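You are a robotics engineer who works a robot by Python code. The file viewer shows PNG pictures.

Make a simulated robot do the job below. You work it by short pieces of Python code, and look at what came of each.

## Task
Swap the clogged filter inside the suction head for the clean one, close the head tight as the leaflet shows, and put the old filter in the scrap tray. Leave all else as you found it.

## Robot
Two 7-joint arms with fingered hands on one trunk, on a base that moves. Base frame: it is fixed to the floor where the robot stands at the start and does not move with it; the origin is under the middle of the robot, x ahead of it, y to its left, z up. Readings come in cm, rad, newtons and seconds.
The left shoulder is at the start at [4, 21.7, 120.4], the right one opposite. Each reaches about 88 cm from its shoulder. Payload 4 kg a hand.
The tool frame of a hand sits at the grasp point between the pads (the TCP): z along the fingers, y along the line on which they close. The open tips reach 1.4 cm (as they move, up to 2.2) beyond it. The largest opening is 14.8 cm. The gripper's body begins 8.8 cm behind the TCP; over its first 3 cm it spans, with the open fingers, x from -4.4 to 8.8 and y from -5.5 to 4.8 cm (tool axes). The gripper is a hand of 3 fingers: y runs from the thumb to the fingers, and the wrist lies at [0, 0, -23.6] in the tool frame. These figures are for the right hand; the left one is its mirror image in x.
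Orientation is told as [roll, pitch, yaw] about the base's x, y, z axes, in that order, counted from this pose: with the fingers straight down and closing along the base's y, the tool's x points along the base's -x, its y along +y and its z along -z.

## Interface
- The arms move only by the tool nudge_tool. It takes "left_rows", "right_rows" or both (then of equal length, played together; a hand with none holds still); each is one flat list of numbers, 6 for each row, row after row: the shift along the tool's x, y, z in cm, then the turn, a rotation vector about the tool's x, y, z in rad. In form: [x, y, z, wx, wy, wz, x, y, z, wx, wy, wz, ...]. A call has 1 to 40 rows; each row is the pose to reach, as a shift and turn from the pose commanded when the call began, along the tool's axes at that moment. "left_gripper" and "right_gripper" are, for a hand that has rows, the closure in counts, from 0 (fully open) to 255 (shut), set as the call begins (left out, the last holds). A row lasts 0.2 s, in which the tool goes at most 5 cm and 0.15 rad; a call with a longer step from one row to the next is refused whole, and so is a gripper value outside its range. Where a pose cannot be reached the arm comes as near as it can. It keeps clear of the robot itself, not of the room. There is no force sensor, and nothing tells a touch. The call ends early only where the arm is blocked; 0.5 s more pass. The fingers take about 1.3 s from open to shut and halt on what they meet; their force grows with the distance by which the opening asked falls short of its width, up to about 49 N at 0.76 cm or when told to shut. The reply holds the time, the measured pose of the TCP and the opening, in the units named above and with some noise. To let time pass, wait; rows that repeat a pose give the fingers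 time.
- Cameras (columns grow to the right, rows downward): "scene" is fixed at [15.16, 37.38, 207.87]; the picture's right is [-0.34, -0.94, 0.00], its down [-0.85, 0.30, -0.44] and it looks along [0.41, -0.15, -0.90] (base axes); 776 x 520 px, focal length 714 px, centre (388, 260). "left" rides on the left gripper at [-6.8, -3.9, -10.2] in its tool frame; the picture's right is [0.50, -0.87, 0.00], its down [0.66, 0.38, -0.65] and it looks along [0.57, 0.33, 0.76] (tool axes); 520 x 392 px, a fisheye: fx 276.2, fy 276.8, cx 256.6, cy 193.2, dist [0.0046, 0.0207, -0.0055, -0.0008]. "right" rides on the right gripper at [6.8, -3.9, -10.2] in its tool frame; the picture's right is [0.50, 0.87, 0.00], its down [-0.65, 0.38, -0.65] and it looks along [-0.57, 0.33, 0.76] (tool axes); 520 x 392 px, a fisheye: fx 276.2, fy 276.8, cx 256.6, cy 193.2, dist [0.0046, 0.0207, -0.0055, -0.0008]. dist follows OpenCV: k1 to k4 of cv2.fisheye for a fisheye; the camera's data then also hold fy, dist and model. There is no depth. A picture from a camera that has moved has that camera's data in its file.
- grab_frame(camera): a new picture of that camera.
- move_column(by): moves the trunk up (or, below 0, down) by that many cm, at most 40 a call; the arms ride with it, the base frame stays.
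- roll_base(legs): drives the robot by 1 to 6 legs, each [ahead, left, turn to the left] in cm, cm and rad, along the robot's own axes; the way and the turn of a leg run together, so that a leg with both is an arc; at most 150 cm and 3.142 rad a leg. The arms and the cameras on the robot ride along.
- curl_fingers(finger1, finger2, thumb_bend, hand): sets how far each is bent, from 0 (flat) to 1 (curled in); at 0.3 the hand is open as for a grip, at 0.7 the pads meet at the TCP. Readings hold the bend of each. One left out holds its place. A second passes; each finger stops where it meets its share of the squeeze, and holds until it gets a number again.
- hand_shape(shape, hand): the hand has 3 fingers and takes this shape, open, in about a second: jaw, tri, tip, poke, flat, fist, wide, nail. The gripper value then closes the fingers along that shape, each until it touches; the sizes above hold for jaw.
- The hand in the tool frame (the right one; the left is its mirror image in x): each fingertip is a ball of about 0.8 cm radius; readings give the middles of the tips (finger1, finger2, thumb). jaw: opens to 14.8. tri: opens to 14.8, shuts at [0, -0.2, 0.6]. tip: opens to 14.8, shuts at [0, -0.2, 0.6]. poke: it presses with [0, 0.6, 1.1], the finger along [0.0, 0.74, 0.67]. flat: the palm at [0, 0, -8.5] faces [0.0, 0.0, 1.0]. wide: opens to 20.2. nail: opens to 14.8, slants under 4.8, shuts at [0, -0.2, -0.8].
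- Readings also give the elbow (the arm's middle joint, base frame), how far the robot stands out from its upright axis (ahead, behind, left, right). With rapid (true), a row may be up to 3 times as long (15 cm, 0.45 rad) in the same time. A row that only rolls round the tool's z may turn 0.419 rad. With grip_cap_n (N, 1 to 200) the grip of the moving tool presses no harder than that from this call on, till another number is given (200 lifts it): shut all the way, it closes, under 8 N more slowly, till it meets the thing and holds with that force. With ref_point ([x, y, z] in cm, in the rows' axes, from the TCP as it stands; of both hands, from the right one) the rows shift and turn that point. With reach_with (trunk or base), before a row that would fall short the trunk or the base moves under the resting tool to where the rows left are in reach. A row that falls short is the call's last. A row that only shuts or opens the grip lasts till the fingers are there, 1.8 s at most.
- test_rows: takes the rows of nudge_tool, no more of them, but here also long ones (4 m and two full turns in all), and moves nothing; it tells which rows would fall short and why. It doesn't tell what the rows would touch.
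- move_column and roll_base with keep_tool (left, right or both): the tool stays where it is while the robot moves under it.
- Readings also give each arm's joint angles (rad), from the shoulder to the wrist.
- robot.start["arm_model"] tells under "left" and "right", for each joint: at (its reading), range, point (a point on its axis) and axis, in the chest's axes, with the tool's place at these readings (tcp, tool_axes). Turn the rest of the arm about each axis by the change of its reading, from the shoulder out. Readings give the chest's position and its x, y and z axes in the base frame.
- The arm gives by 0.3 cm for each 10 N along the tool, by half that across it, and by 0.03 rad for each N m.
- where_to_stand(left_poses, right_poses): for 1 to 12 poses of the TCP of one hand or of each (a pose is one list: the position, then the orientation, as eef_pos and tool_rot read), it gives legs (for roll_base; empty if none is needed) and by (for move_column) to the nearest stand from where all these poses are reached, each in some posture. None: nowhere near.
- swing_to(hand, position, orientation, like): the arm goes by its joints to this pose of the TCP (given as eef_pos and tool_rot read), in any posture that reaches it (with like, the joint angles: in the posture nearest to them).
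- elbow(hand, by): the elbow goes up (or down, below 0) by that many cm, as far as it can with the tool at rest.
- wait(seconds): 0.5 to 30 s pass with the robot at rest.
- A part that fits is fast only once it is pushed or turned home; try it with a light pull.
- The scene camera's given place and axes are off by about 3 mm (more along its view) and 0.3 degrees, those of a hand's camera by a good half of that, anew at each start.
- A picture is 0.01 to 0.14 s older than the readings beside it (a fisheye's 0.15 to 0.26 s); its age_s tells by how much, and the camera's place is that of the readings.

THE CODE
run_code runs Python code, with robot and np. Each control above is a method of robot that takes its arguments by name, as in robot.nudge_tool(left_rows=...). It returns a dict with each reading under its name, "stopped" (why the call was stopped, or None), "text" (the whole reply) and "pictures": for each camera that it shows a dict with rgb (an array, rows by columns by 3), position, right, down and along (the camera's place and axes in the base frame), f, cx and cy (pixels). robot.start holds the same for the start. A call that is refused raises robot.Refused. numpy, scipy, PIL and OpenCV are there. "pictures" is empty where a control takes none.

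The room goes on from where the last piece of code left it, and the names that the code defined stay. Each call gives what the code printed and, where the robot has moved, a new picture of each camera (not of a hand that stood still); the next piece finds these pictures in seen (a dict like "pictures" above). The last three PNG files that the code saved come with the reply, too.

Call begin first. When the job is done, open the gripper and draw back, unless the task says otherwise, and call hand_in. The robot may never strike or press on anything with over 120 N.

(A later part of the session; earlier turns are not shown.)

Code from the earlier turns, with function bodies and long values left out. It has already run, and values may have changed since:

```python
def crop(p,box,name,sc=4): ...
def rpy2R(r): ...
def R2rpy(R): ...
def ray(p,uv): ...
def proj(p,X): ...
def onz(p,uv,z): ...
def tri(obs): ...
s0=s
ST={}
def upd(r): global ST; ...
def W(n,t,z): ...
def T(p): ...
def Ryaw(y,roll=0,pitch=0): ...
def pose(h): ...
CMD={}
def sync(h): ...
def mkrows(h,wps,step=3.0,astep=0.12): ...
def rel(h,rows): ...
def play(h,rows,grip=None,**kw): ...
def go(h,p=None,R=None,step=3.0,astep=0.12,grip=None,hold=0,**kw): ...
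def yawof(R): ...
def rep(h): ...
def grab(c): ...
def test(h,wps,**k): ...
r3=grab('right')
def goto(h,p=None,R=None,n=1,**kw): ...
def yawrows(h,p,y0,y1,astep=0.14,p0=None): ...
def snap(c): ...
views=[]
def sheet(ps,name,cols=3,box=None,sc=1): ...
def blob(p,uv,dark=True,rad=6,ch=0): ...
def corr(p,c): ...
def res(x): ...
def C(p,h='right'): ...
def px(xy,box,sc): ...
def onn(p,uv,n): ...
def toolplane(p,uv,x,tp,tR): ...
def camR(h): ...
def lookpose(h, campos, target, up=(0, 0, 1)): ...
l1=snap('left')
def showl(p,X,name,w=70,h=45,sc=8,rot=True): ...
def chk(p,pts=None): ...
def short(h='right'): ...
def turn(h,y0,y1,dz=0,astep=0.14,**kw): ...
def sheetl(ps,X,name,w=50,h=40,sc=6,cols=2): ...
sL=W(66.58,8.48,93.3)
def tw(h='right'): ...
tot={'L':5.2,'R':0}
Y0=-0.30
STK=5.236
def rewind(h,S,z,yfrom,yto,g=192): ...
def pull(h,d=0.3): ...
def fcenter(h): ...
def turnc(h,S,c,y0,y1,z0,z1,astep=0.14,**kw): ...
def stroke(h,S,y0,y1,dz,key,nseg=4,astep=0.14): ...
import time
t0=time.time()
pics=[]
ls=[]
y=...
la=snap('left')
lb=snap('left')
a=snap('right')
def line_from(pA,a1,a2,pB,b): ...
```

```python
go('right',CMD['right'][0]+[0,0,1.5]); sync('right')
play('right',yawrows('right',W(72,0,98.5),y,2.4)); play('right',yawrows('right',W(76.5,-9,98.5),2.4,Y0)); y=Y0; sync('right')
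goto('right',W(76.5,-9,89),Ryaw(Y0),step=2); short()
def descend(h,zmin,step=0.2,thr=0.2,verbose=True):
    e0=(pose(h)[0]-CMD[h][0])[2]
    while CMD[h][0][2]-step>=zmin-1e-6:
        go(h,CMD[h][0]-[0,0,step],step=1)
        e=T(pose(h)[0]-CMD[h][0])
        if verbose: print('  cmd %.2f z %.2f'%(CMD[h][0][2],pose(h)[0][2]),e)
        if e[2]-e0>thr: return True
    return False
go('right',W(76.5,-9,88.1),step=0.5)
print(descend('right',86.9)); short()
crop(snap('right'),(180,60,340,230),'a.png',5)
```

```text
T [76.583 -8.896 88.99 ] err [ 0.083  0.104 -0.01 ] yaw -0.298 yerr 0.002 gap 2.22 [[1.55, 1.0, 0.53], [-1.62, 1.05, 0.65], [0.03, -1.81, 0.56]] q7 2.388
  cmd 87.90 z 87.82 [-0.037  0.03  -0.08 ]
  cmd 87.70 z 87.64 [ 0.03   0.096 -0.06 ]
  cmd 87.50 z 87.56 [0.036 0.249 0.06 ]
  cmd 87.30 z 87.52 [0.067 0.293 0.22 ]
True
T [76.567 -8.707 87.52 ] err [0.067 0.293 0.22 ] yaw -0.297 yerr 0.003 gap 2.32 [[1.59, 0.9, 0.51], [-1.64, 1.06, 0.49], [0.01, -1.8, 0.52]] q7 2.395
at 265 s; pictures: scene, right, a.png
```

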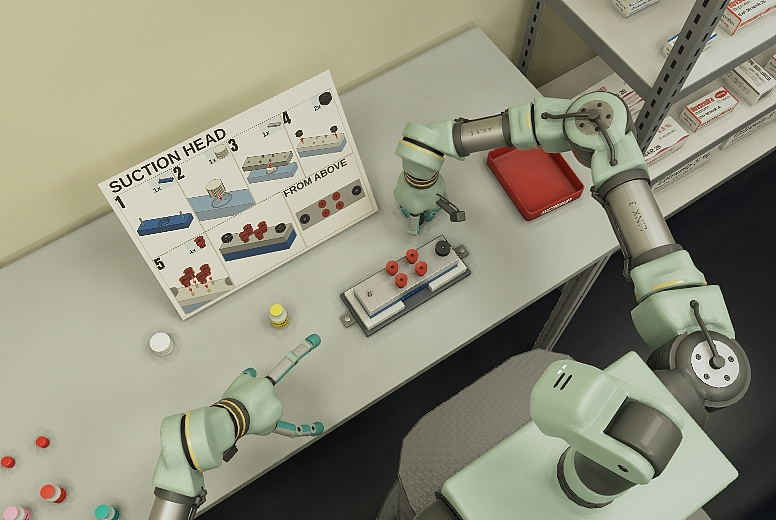

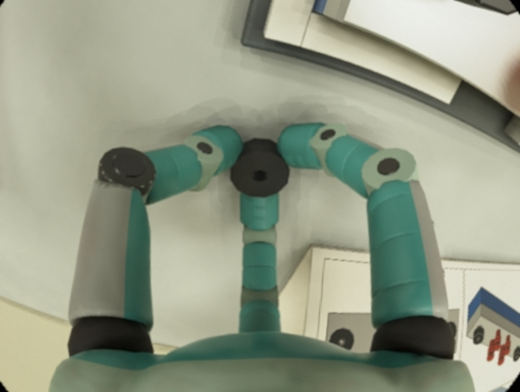

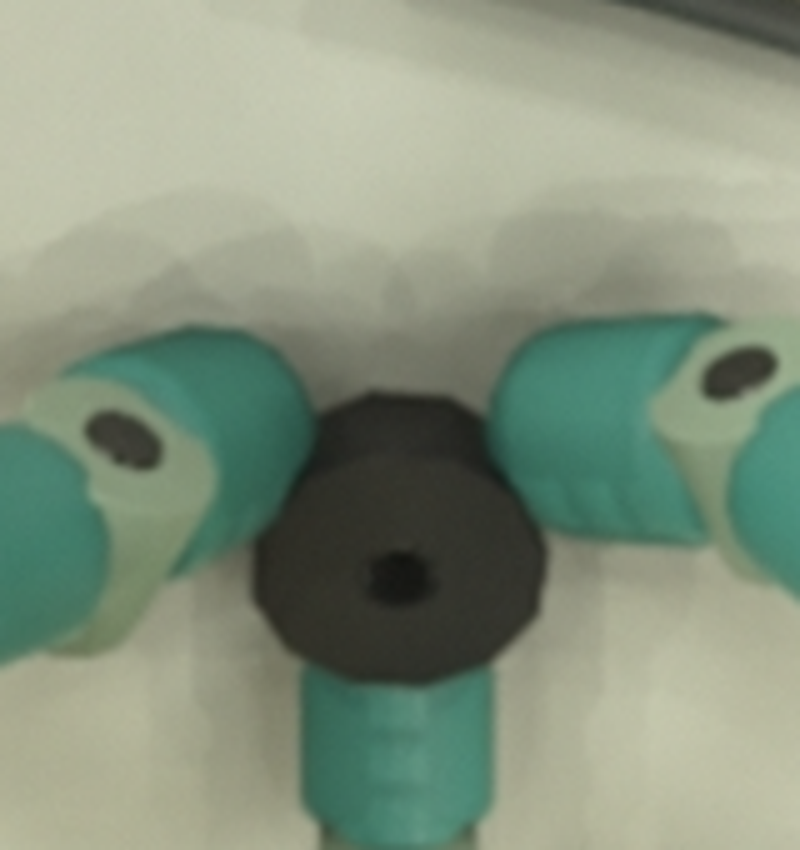

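```python
go('right',CMD['right'][0]+[0,0,0.28]); short()
go('right',grip=188,hold=2); short(); a=snap('right')
NUT={'L':pose('right')[0].copy()}
go('right',CMD['right'][0]+[0,0,3],step=1); b=snap('right')
go('right',W(76.5,-9,97.5)); sync('right')
sR=W(66.5,-7.12,93.3)
goto('right',[sR[0],sR[1],96.5],Ryaw(Y0),grip=192); c=snap('right'); chk(c); short()
sheet([a,b,c],'a.png',3,(190,80,330,230),4)
```

```text
T [76.503 -8.805 87.45 ] err [ 0.003  0.195 -0.13 ] yaw -0.294 yerr 0.006 gap 2.32 [[1.59, 0.9, 0.51], [-1.64, 1.06, 0.49], [0.01, -1.8, 0.52]] q7 2.398
T [76.423 -8.879 87.58 ] err [-0.077  0.121  0.   ] yaw -0.294 yerr 0.006 gap 3.86 [[2.5, 1.42, 0.64], [-2.5, 1.38, 0.5], [-0.03, -2.91, 0.63]] q7 2.398
c1 px [350.86  137.868] dT [-0.318 -0.63   0.   ] 12
c2 px [411.887 160.909] dT [ 0.028 -0.144  0.   ] 30
c3 px [341.073 184.017] dT [-0.022  0.137  0.   ] 57
c4 px [387.899 188.792] dT [-0.422 -0.631  0.   ] 16
sR px [256.09  139.049] dT [-0.037  0.093  0.   ] 54
T [66.358 -7.024 96.53 ] err [-0.142  0.096  0.03 ] yaw -0.305 yerr -0.005 gap 3.64 [[2.27, 1.37, 0.58], [-2.17, 1.3, 0.64], [0.04, -2.74, 0.64]] q7 2.719
at 274 s; pictures: scene, right, a.png
```

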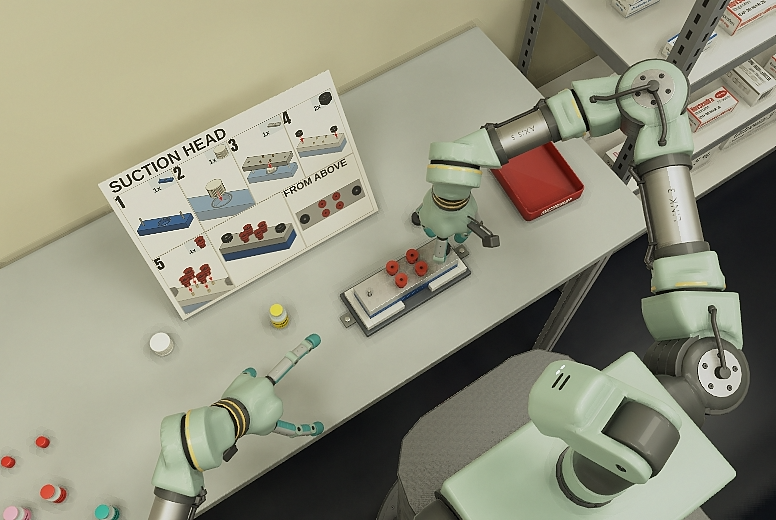

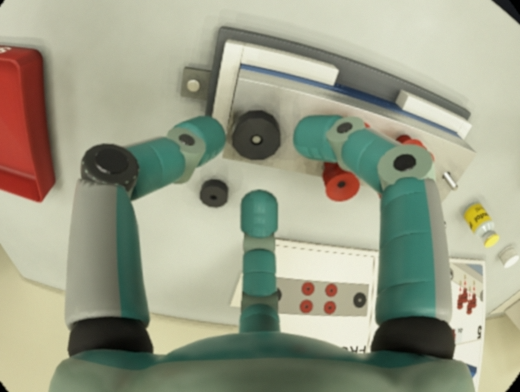

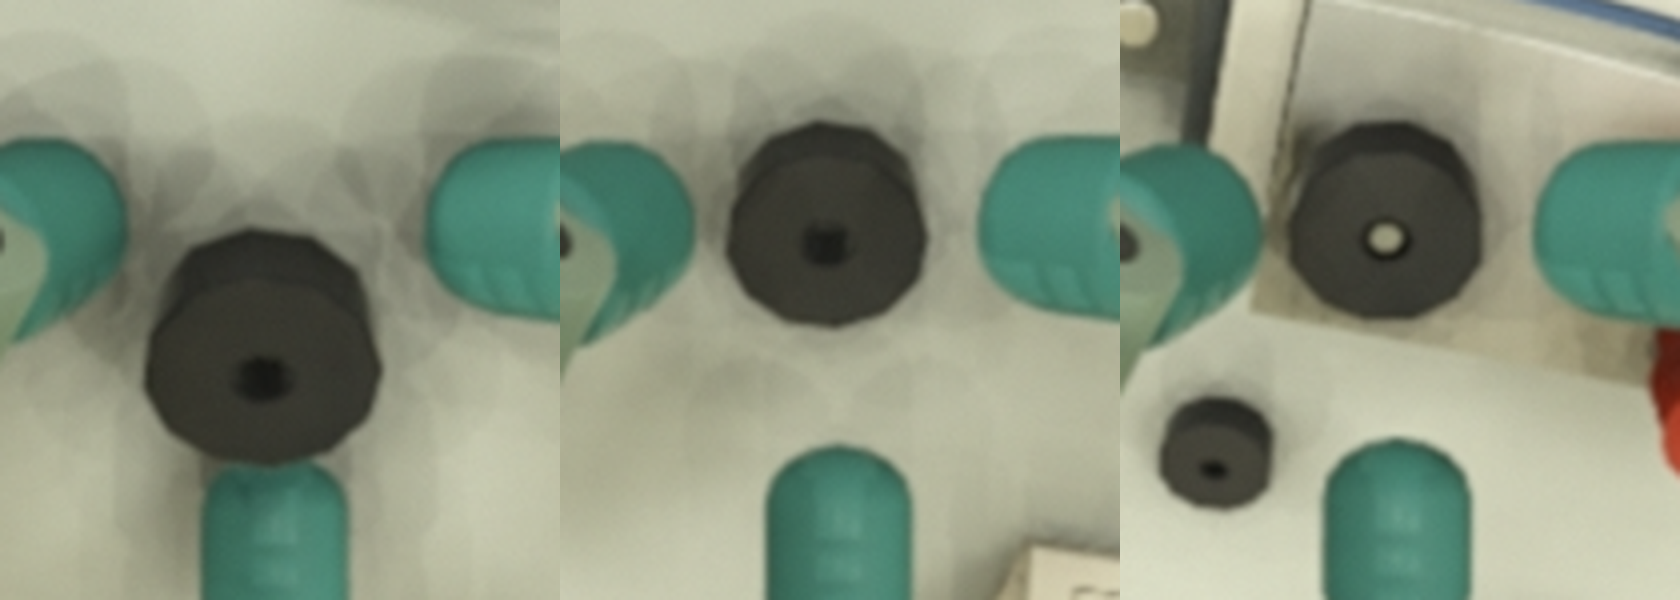

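```python
sR=W(66.5,-7.08,93.3)
goto('right',[sR[0],sR[1],93.5],Ryaw(Y0),step=1); short()
go('right',grip=255,hold=2,grip_cap_n=15); short()
y=Y0; pics=[snap('right')]
for i in range(5):
    y,ok=stroke('right',sR,y,y+0.08,0,'R',nseg=1); short(); print('   twist',tw()); pics.append(snap('right'))
    if not ok: break
sheet(pics,'a.png',3,(190,100,330,230),4); rep('right')
```

```text
T [66.488 -7.086 93.46 ] err [-0.012 -0.006 -0.04 ] yaw -0.298 yerr 0.002 gap 3.64 [[2.27, 1.37, 0.58], [-2.17, 1.3, 0.64], [0.04, -2.74, 0.64]] q7 2.73
T [66.468 -7.081 93.41 ] err [-0.032 -0.001 -0.09 ] yaw -0.298 yerr 0.002 gap 2.14 [[1.53, 0.9, 0.52], [-1.66, 0.95, 0.52], [-0.03, -1.88, 0.54]] q7 2.733
T [66.439 -6.858 93.43 ] err [ 0.012  0.18  -0.07 ] yaw -0.221 yerr -0.001 gap 2.12 [[1.5, 0.93, 0.47], [-1.66, 0.95, 0.52], [-0.03, -1.88, 0.54]] q7 2.665
   twist [ 0.055  0.007 -0.03 ]
T [66.449 -6.861 93.42 ] err [ 0.03  0.18 -0.08] yaw -0.140 yerr -0.000 gap 2.12 [[1.5, 0.93, 0.47], [-1.66, 0.95, 0.52], [-0.03, -1.88, 0.54]] q7 2.583
   twist [ 0.055  0.007 -0.03 ]
T [66.463 -6.844 93.42 ] err [ 0.048  0.203 -0.08 ] yaw -0.059 yerr 0.001 gap 2.13 [[1.68, 0.76, 0.55], [-1.66, 0.95, 0.52], [-0.03, -1.88, 0.54]] q7 2.499
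   twist [-0.182  0.007 -0.03 ]
T [66.577 -7.056 93.38 ] err [ 0.116  0.024 -0.12 ] yaw 0.020 yerr 0.000 gap 2.17 [[1.68, 0.76, 0.55], [-1.53, 0.91, 0.53], [-0.03, -1.88, 0.54]] q7 2.419
   twist [-0.182 -0.023 -0.03 ]
T [66.626 -7.068 93.38 ] err [ 0.097 -0.038 -0.12 ] yaw 0.104 yerr 0.004 gap 2.17 [[1.68, 0.76, 0.55], [-1.53, 0.91, 0.53], [-0.03, -1.88, 0.54]] q7 2.342
   twist [-0.182 -0.023 -0.03 ]
right T [66.626 -7.068 93.38 ] err [ 0.097 -0.038 -0.12 ] rerr [0.002 0.008 0.004] yaw 0.104 gap 2.17 bend [0.65, 0.65, 0.64] 
   q [1.862, 0.543, -2.101, 1.892, -1.81, 1.346, 2.342] elb [ 55.732 -30.32  128.35 ] t 284.0
at 284 s; pictures: scene, right, a.png
```

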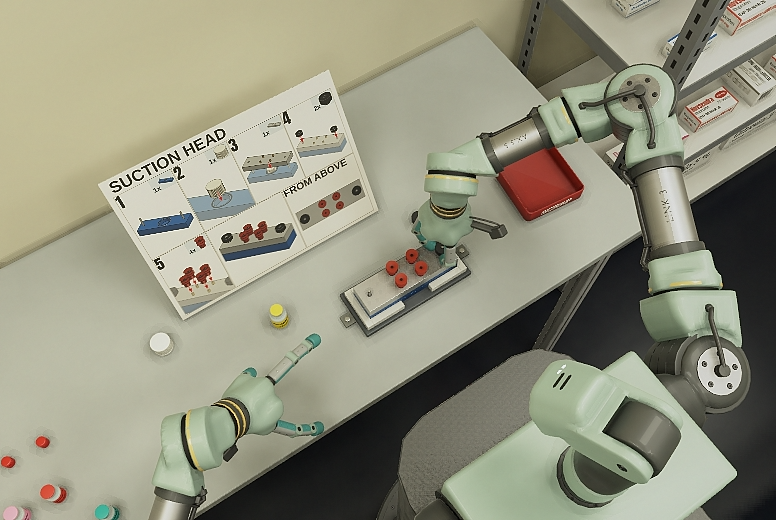

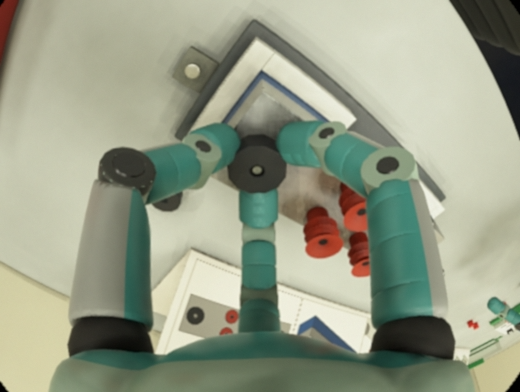

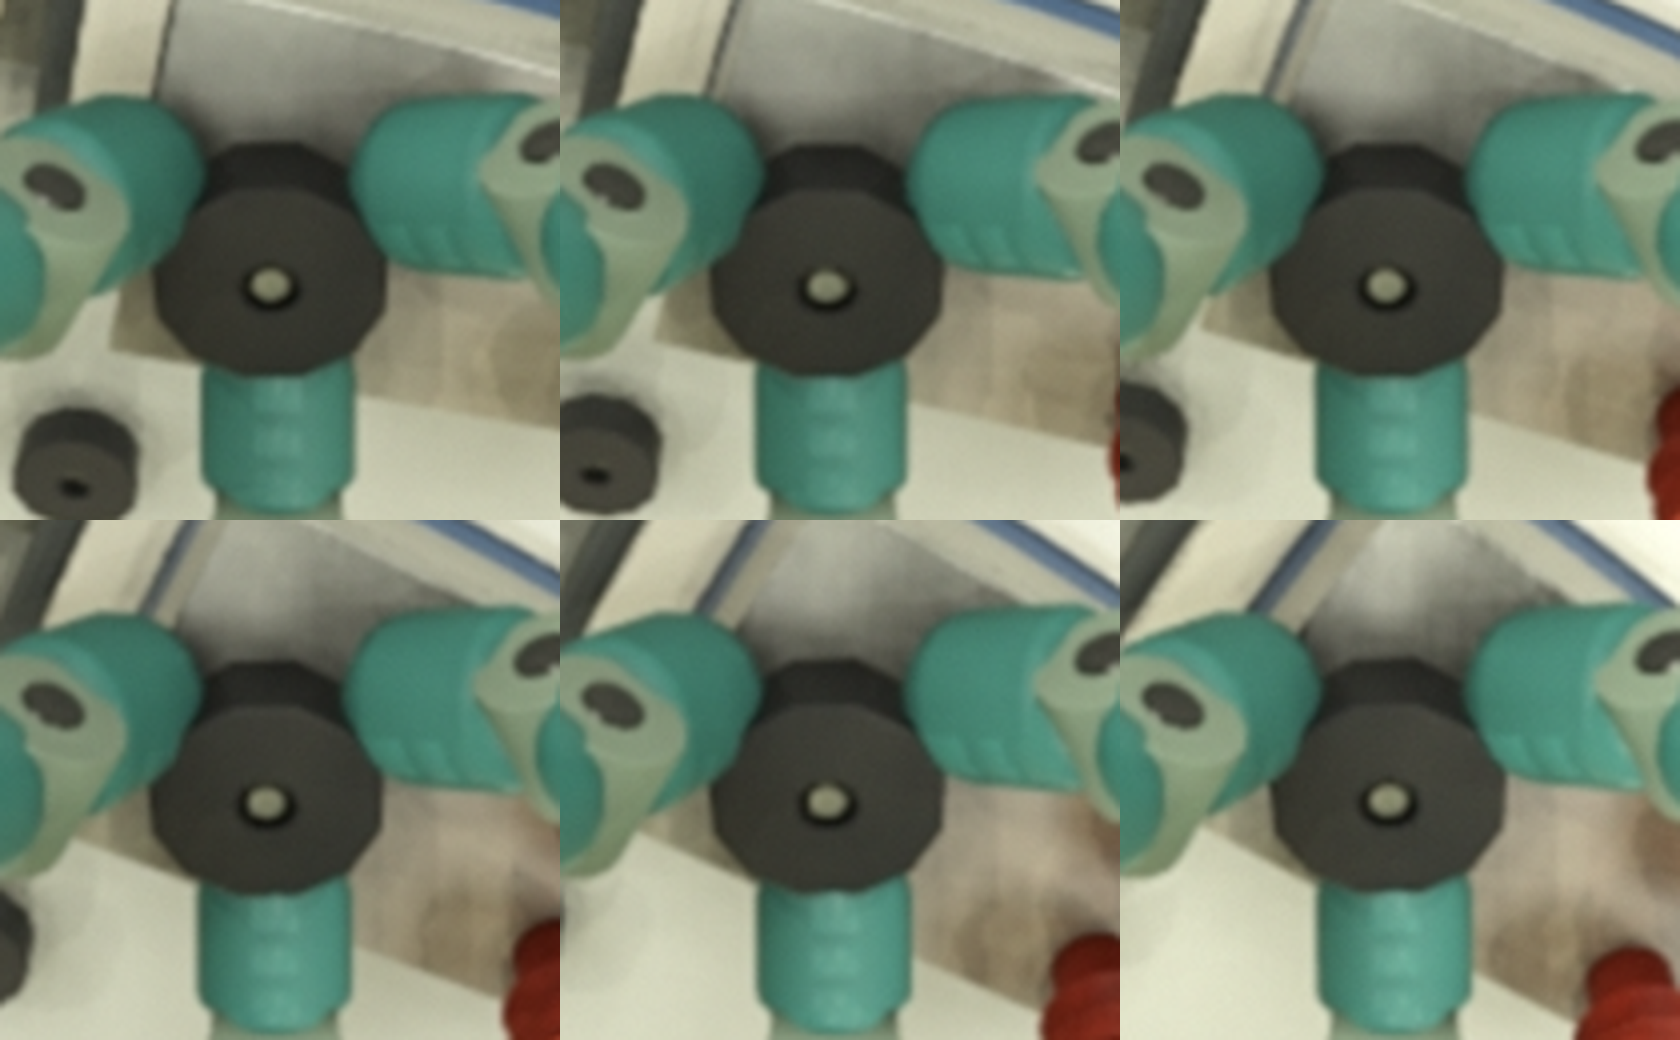

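```python
y,ok=stroke('right',sR,y,Y0+STK,0.1,'R',nseg=4); short()
pics=[snap('right')]
for k in range(5):
    if not ok: break
    zg=93.45+0.11*tot['R']/STK
    rewind('right',sR,zg,y,Y0)
    go('right',grip=255,hold=1,grip_cap_n=15); short()
    y,ok=stroke('right',sR,Y0,Y0+STK,0.11,'R',nseg=3); short(); print(tot)
    if not ok: break
    if tot['R']>25:
        dz=pull('right',0.35); pics.append(snap('right'))
        if dz>0.25: break
        go('right',CMD['right'][0]+[0,0,-0.35],step=0.2)
    else: pics.append(snap('right'))
sheet(pics,'a.png',3,(190,80,330,230),4)
showl(snap('left'),W(66.6,0,93),'b.png',w=50,h=35,sc=10)
```

```text
T [66.472 -7.021 93.52 ] err [-0.02   0.061 -0.08 ] yaw -1.345 yerr 0.002 gap 2.09 [[1.61, 0.83, 0.49], [-1.59, 0.87, 0.61], [-0.01, -1.8, 0.57]] q7 -2.452
T [66.413 -7.14  93.49 ] err [-0.087 -0.06  -0.07 ] yaw -0.298 yerr 0.002 gap 2.15 [[1.7, 1.04, 0.62], [-1.61, 0.86, 0.51], [0.08, -1.95, 0.6]] q7 2.726
T [66.435 -7.176 93.49 ] err [ 0.065  0.019 -0.18 ] yaw -1.344 yerr 0.003 gap 2.08 [[1.65, 1.11, 0.61], [-1.52, 1.03, 0.62], [-0.05, -1.71, 0.57]] q7 -2.459
{'L': 31.38000000000001, 'R': 10.472}
T [66.499 -6.996 93.72 ] err [-0.001  0.084  0.05 ] yaw -0.298 yerr 0.002 gap 2.46 [[1.58, 0.91, 0.48], [-1.65, 1.03, 0.61], [-0.08, -1.86, 0.57]] q7 2.695
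T [66.617 -6.973 93.74 ] err [ 0.014 -0.006 -0.04 ] yaw -1.356 yerr -0.009 gap 2.45 [[1.45, 0.9, 0.49], [-1.6, 0.74, 0.48], [-0.01, -1.85, 0.49]] q7 -2.443
{'L': 31.38000000000001, 'R': 15.707999999999998}
T [66.391 -7.402 93.77 ] err [-0.109 -0.322 -0.01 ] yaw -0.303 yerr -0.003 gap 1.95 [[1.7, 0.87, 0.58], [-1.61, 1.08, 0.6], [-0.01, -1.71, 0.68]] q7 2.721
T [66.212 -7.205 93.87 ] err [-0.164 -0.134 -0.02 ] yaw -1.348 yerr -0.001 gap 1.87 [[1.6, 0.98, 0.68], [-1.74, 0.97, 0.52], [-0.01, -1.71, 0.68]] q7 -2.454
{'L': 31.38000000000001, 'R': 20.944000000000003}
T [66.444 -7.055 93.84 ] err [-0.056  0.025 -0.05 ] yaw -0.301 yerr -0.001 gap 2.33 [[1.65, 0.94, 0.53], [-1.62, 0.91, 0.62], [0.0, -1.96, 0.67]] q7 2.702
T [66.524 -7.064 93.95 ] err [-0.052 -0.026 -0.05 ] yaw -1.339 yerr 0.008 gap 2.29 [[1.52, 0.97, 0.59], [-1.51, 1.03, 0.63], [-0.03, -1.94, 0.45]] q7 -2.47
{'L': 31.38000000000001, 'R': 26.180000000000007}
pull 93.95 94.31 0.35999999999999943
at 379 s; pictures: scene, right, a.png, b.png
```

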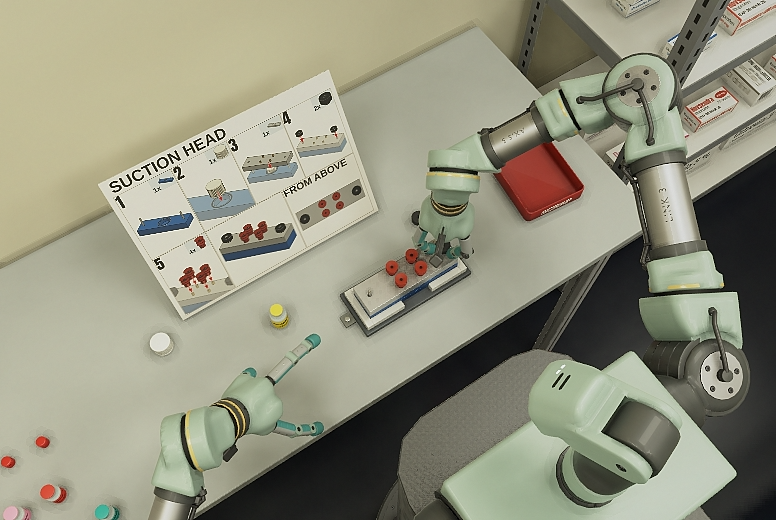

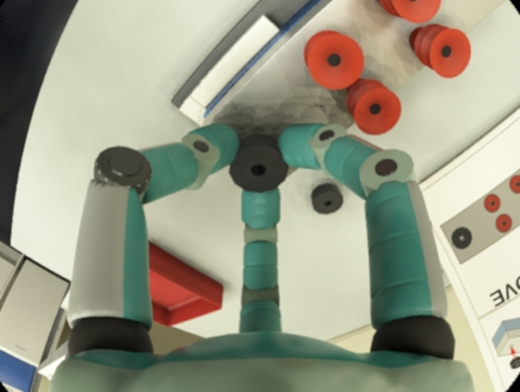

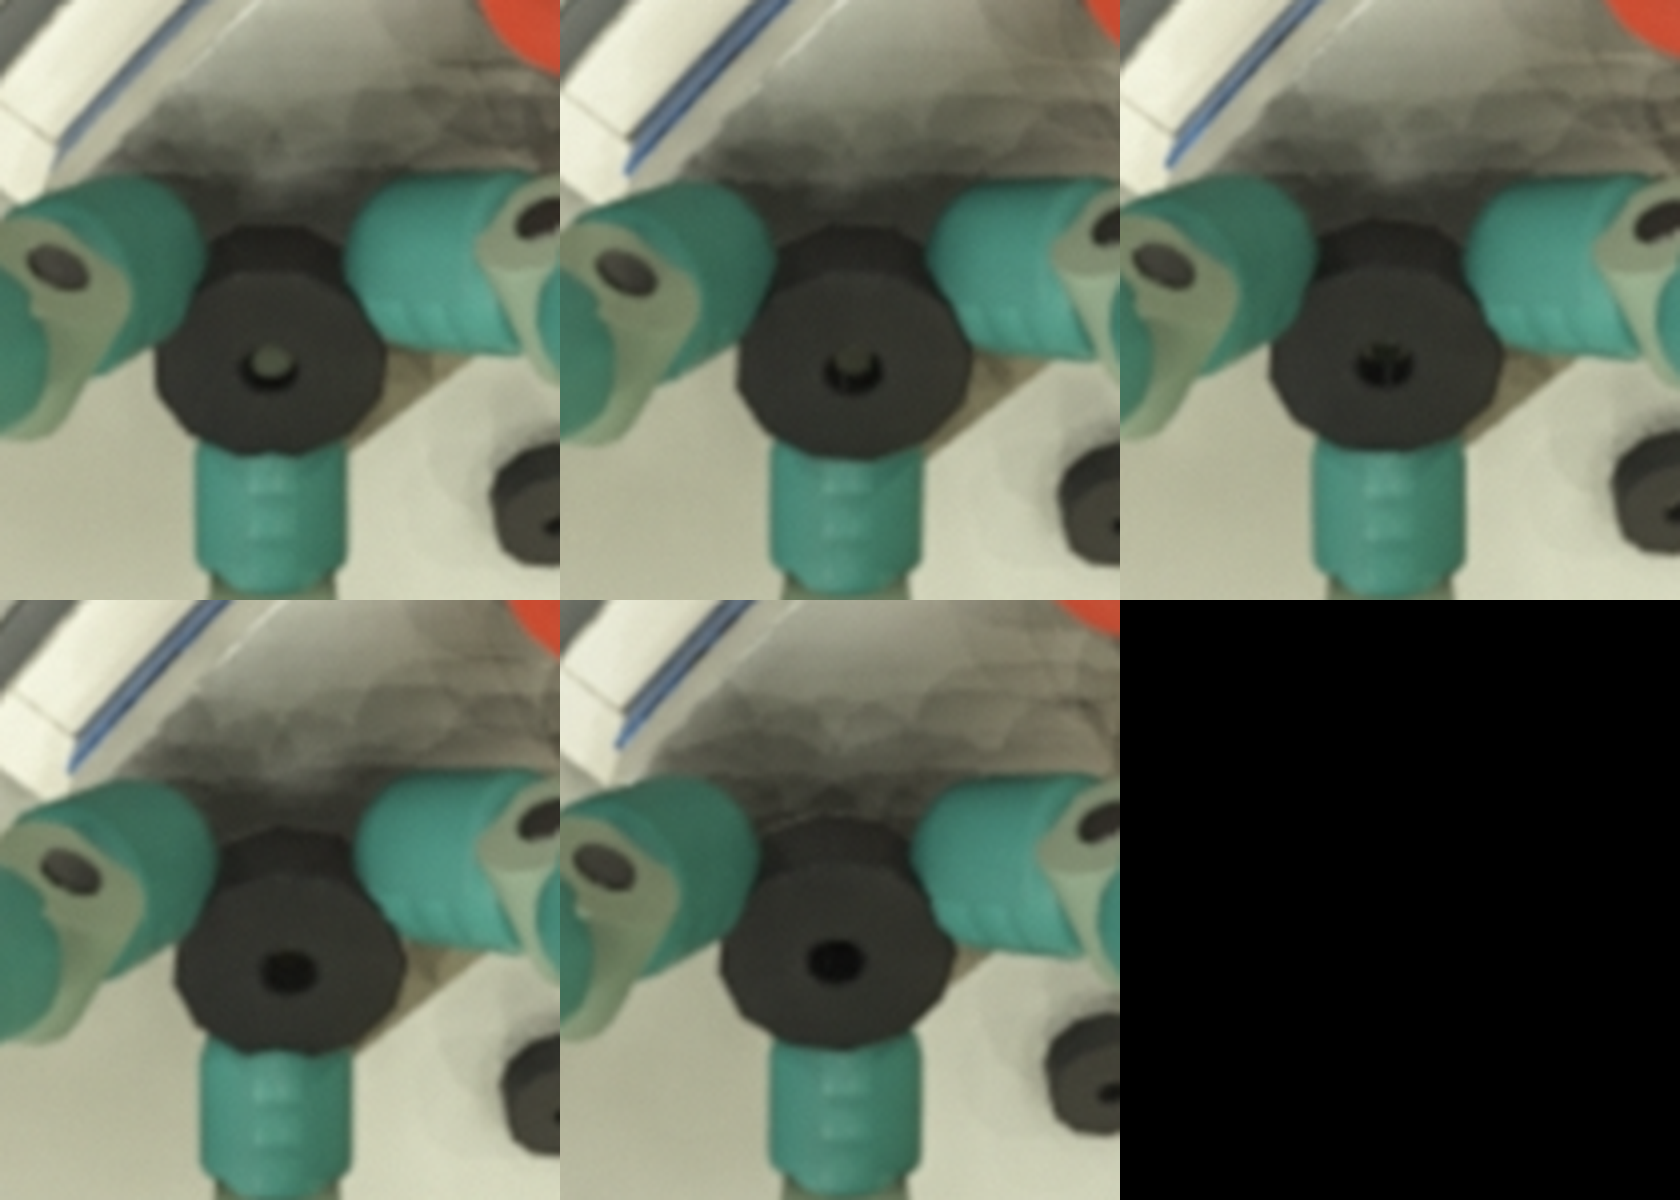

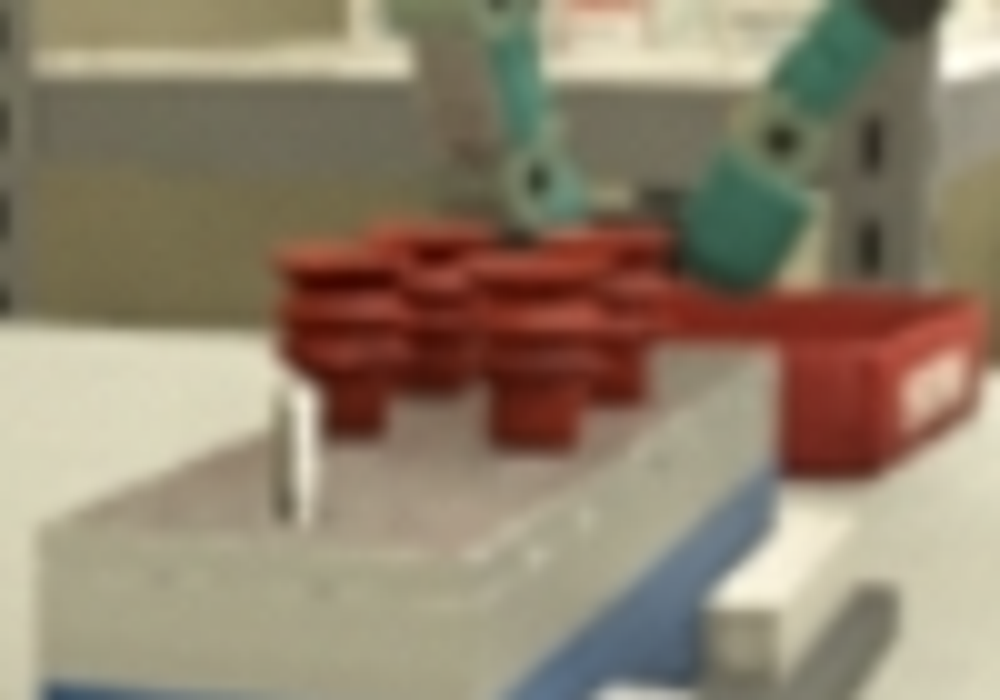

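```python
go('right',CMD['right'][0]+[0,0,0.5],step=0.2); short(); la=snap('left'); a=snap('right')
e=(pose('right')[0]-CMD['right'][0])[2]
if e>-0.2:
    go('right',CMD['right'][0]+[0,0,0.6],step=0.2); short()
lb=snap('left'); b=snap('right')
sheetl([la,lb],W(66.6,0,92),'b.png',w=45,h=40,sc=7,cols=2)
sheet([a,b],'a.png',2,(170,60,350,230),4)
```

```text
T [66.574 -7.199 94.77 ] err [-0.002 -0.162 -0.08 ] yaw -1.344 yerr 0.003 gap 2.37 [[1.57, 0.98, 0.6], [-1.51, 1.03, 0.63], [-0.03, -1.94, 0.45]] q7 -2.482
T [66.534 -7.107 95.5  ] err [-0.042 -0.07   0.05 ] yaw -1.342 yerr 0.005 gap 2.37 [[1.57, 0.98, 0.6], [-1.51, 1.03, 0.63], [-0.03, -1.94, 0.45]] q7 -2.489
at 383 s; pictures: scene, right, b.png, a.png
```

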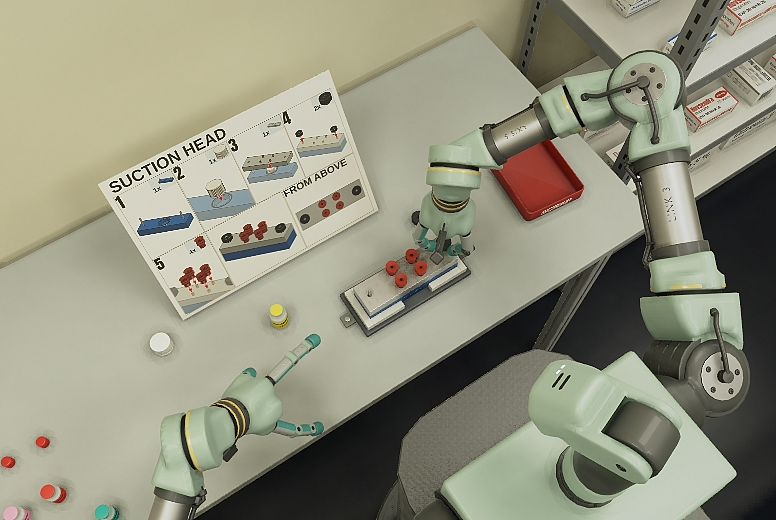

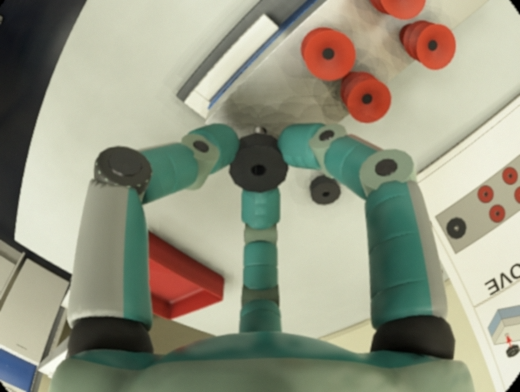

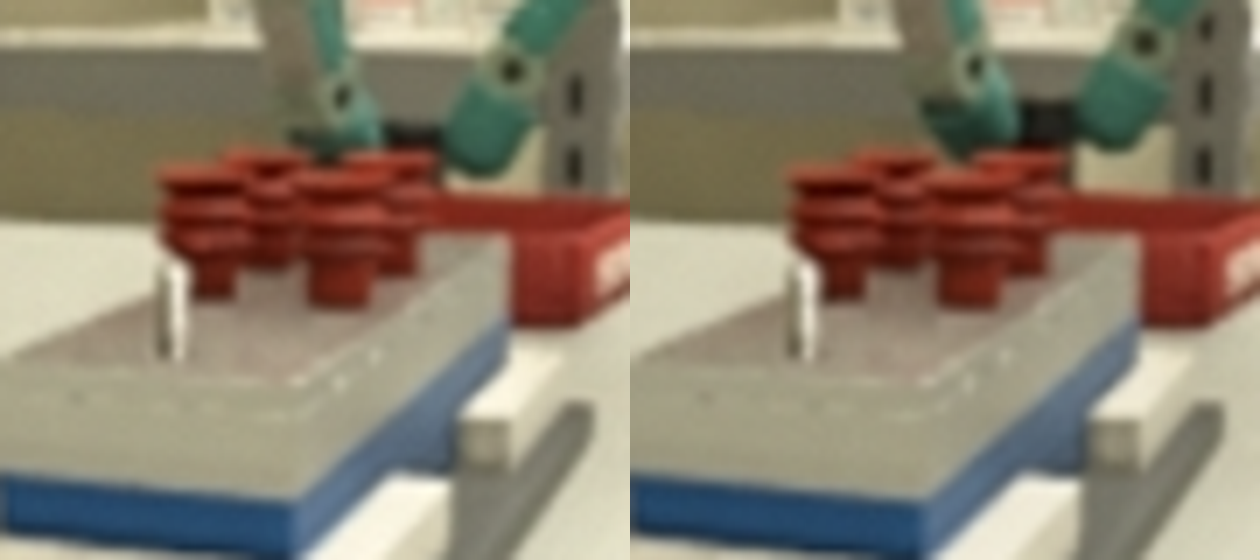

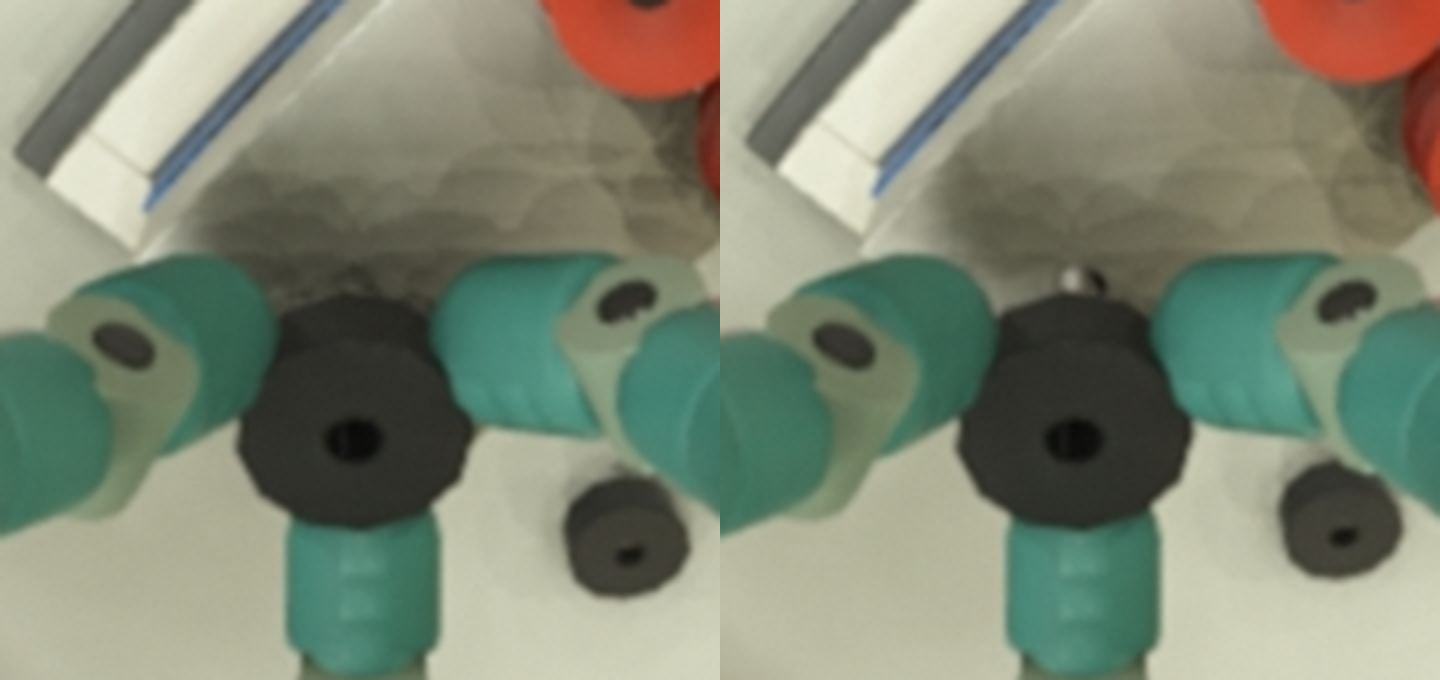

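```python
go('right',CMD['right'][0]+[0,0,3]); sync('right')
play('right',yawrows('right',W(70,-12,98.5),y,2.4,astep=0.14)); play('right',yawrows('right',W(74.5,-17.5,98.5),2.4,Y0)); y=Y0; sync('right')
goto('right',W(74.5,-17.5,89),Ryaw(Y0),step=2); short()
go('right',W(74.5,-17.5,88.1),step=0.5)
print(descend('right',87.0,thr=0.17)); short()
go('right',[*CMD['right'][0][:2],pose('right')[0][2]+0.03]); short()
go('right',grip=188,hold=2); short(); a=snap('right')
NUT['R']=pose('right')[0].copy()
go('right',CMD['right'][0]+[0,0,3],step=1); b=snap('right')
go('right',W(74.5,-17.5,100),grip=100); sync('right')
goto('right',W(66.6,0.7,100),Ryaw(-0.52),grip=0); c=snap('right'); chk(c)
sheet([a,b],'a.png',3,(190,80,330,230),4)
crop(c,(110,20,410,190),'b.png',5)
```

```text
T [ 74.566 -17.411  88.97 ] err [ 0.066  0.089 -0.03 ] yaw -0.293 yerr 0.007 gap 2.38 [[1.63, 0.92, 0.61], [-1.56, 1.0, 0.53], [0.13, -1.93, 0.46]] q7 2.297
  cmd 87.90 z 87.70 [ 0.045  0.177 -0.2  ]
  cmd 87.70 z 87.60 [ 0.191  0.142 -0.1  ]
  cmd 87.50 z 87.57 [0.206 0.159 0.07 ]
True
T [ 74.706 -17.341  87.57 ] err [0.206 0.159 0.07 ] yaw -0.293 yerr 0.007 gap 2.34 [[1.6, 0.98, 0.61], [-1.56, 1.0, 0.53], [0.13, -1.93, 0.46]] q7 2.304
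T [ 74.698 -17.329  87.57 ] err [ 0.198  0.171 -0.03 ] yaw -0.293 yerr 0.007 gap 2.34 [[1.53, 1.0, 0.6], [-1.56, 1.0, 0.53], [0.13, -1.93, 0.46]] q7 2.304
T [ 74.6   -17.224  87.35 ] err [ 0.1    0.276 -0.25 ] yaw -0.293 yerr 0.007 gap 3.52 [[1.82, 1.04, 0.37], [-1.78, 1.06, 0.31], [0.03, -2.36, 0.51]] q7 2.306
c1 px [223.6    95.054] dT [0.036 0.045 0.   ] 61
c2 px [291.369  94.829] dT [-0.006  0.03   0.   ] 58
c3 px [226.154 135.352] dT [0.015 0.072 0.   ] 59
c4 px [288.624 135.173] dT [-0.015  0.057  0.   ] 63
sR px [148.191 109.165] dT [-0.427  0.391  0.   ] 23
sL px [362.098 108.761] dT [-0.537 -0.563  0.   ] 37
at 409 s; pictures: scene, right, a.png, b.png
```

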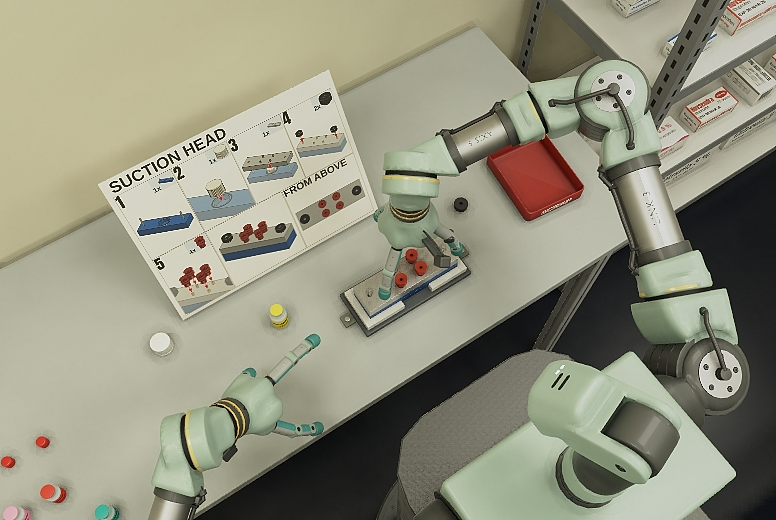

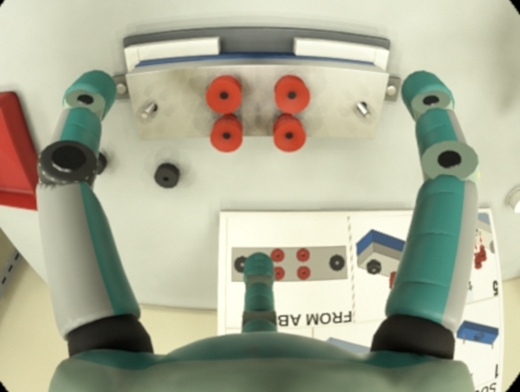

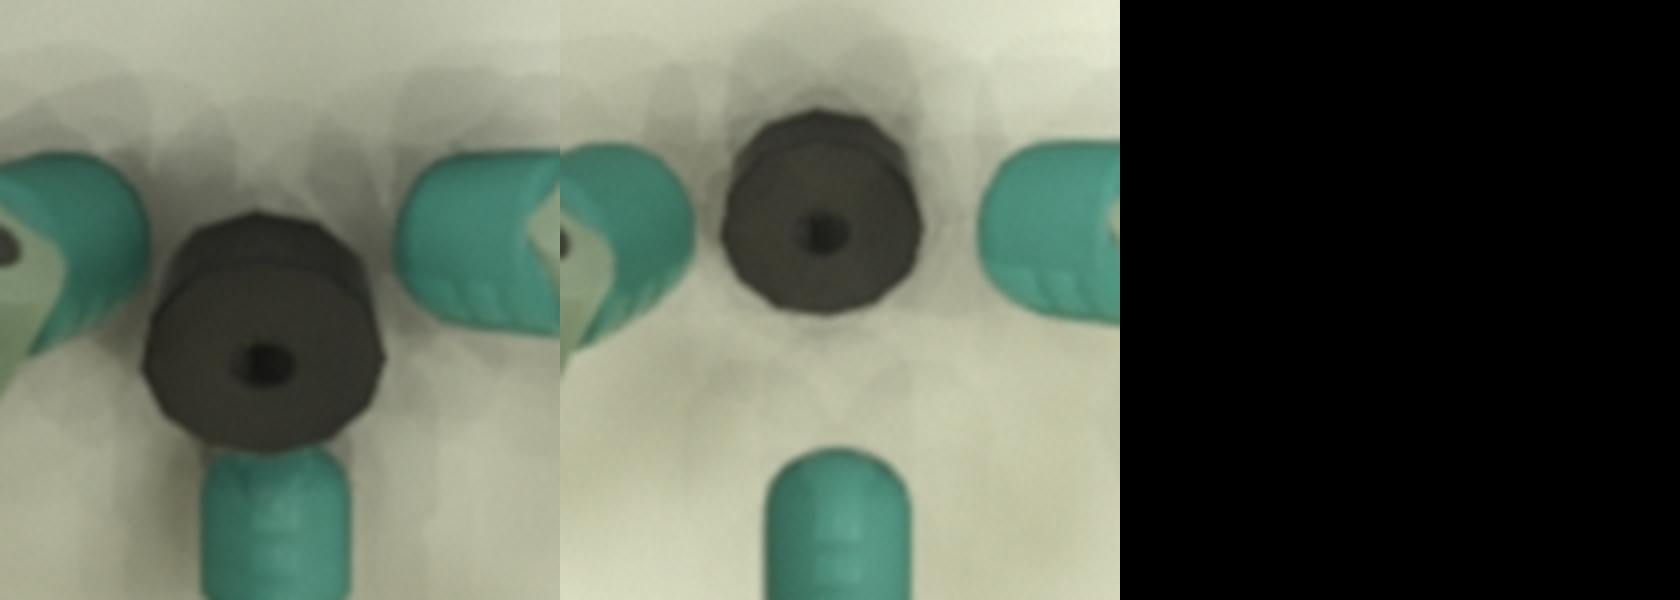

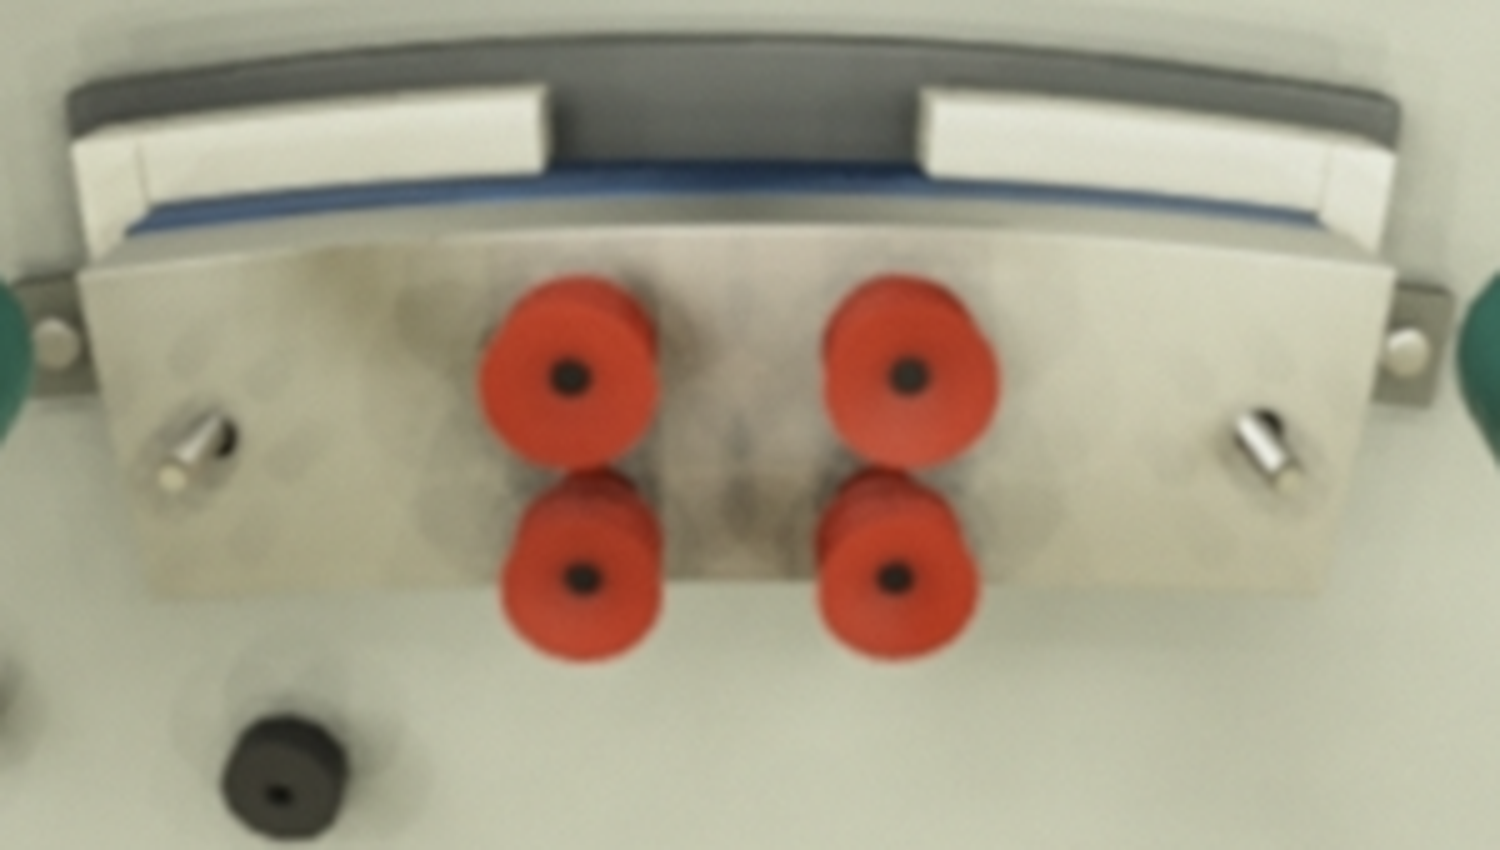

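```python
LIDC=W(66.6,0.68,0)
play('right',yawrows('right',W(65.42,0.68,99),-0.52,np.pi/2+0.008),grip=58); y=np.pi/2+0.008; sync('right')
goto('right',W(65.42,0.68,94.5),Ryaw(y),step=1.5); short(); a=snap('right')
goto('right',W(65.42,0.68,91.45),Ryaw(y),step=1); short(); b=snap('right'); l=snap('left')
p,R=pose('right'); print([T(p+R@np.array(f)) for f in ST['right_fingertips']])
showl(l,W(66.6,2,93),'b.png',w=70,h=50,sc=8)
```

```text
T [65.405  0.505 94.74 ] err [-0.015 -0.175  0.24 ] yaw 1.582 yerr 0.003 gap 11.28 [[5.57, 3.27, 0.64], [-5.58, 3.2, 0.62], [0.02, -6.49, 0.63]] q7 1.025
T [65.486  0.629 91.33 ] err [ 0.066 -0.051 -0.12 ] yaw 1.573 yerr -0.006 gap 11.28 [[5.57, 3.27, 0.64], [-5.58, 3.2, 0.62], [0.02, -6.49, 0.63]] q7 1.077
[array([62.231, -4.946, 90.66 ]), array([62.277,  6.204, 90.714]), array([71.979,  0.625, 90.726])]
at 418 s; pictures: scene, right, b.png
```

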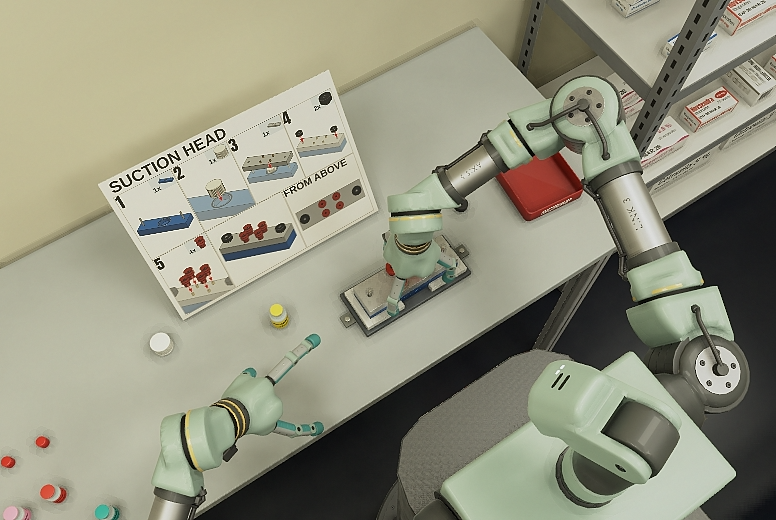

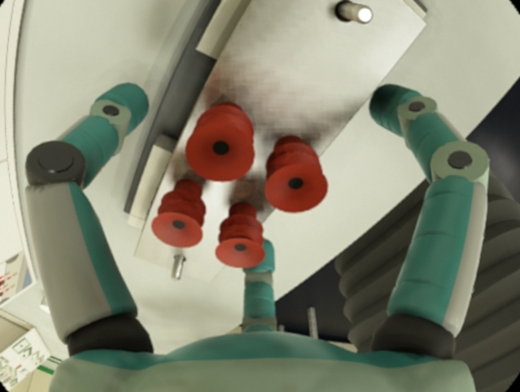

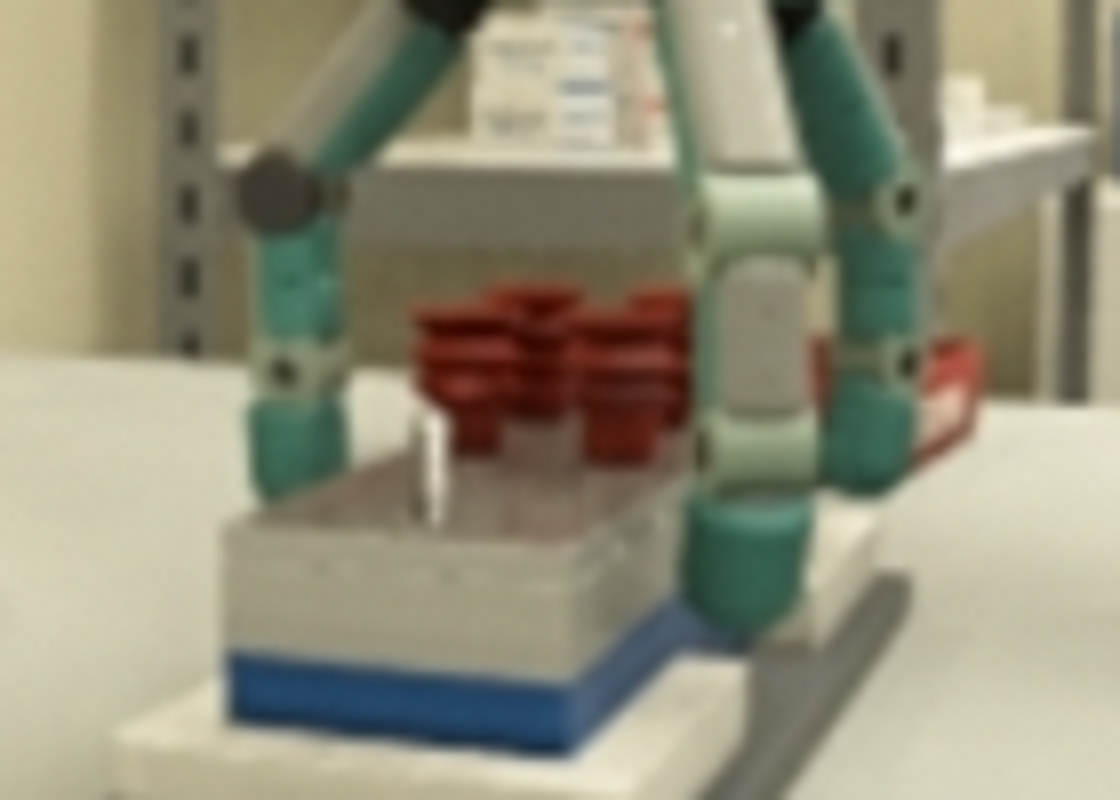

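```python
go('right',CMD['right'][0]+[0,0,0.12],grip=105,hold=1); short()
go('right',grip=255,hold=3,grip_cap_n=20); short(); print(tw())
p,R=pose('right'); print([T(p+R@np.array(f)) for f in ST['right_fingertips']])
g1=snap('right'); l=snap('left'); showl(l,W(66.6,2,93),'b.png',w=70,h=50,sc=8)
```

```text
T [65.397  0.599 91.48 ] err [-0.023 -0.081 -0.09 ] yaw 1.573 yerr -0.006 gap 8.7 [[4.32, 2.5, 0.57], [-4.44, 2.42, 0.53], [0.0, -5.23, 0.66]] q7 1.08
T [65.252  0.593 91.32 ] err [-0.168 -0.087 -0.25 ] yaw 1.573 yerr -0.006 gap 6.23 [[2.13, 2.01, 0.3], [-1.87, 2.01, 0.26], [0.0, -4.67, 0.56]] q7 1.084
[ 0.676 -0.806  0.   ]
[array([63.248, -1.541, 91.004]), array([63.239,  2.459, 91.056]), array([69.924,  0.605, 90.783])]
at 422 s; pictures: scene, right, b.png
```

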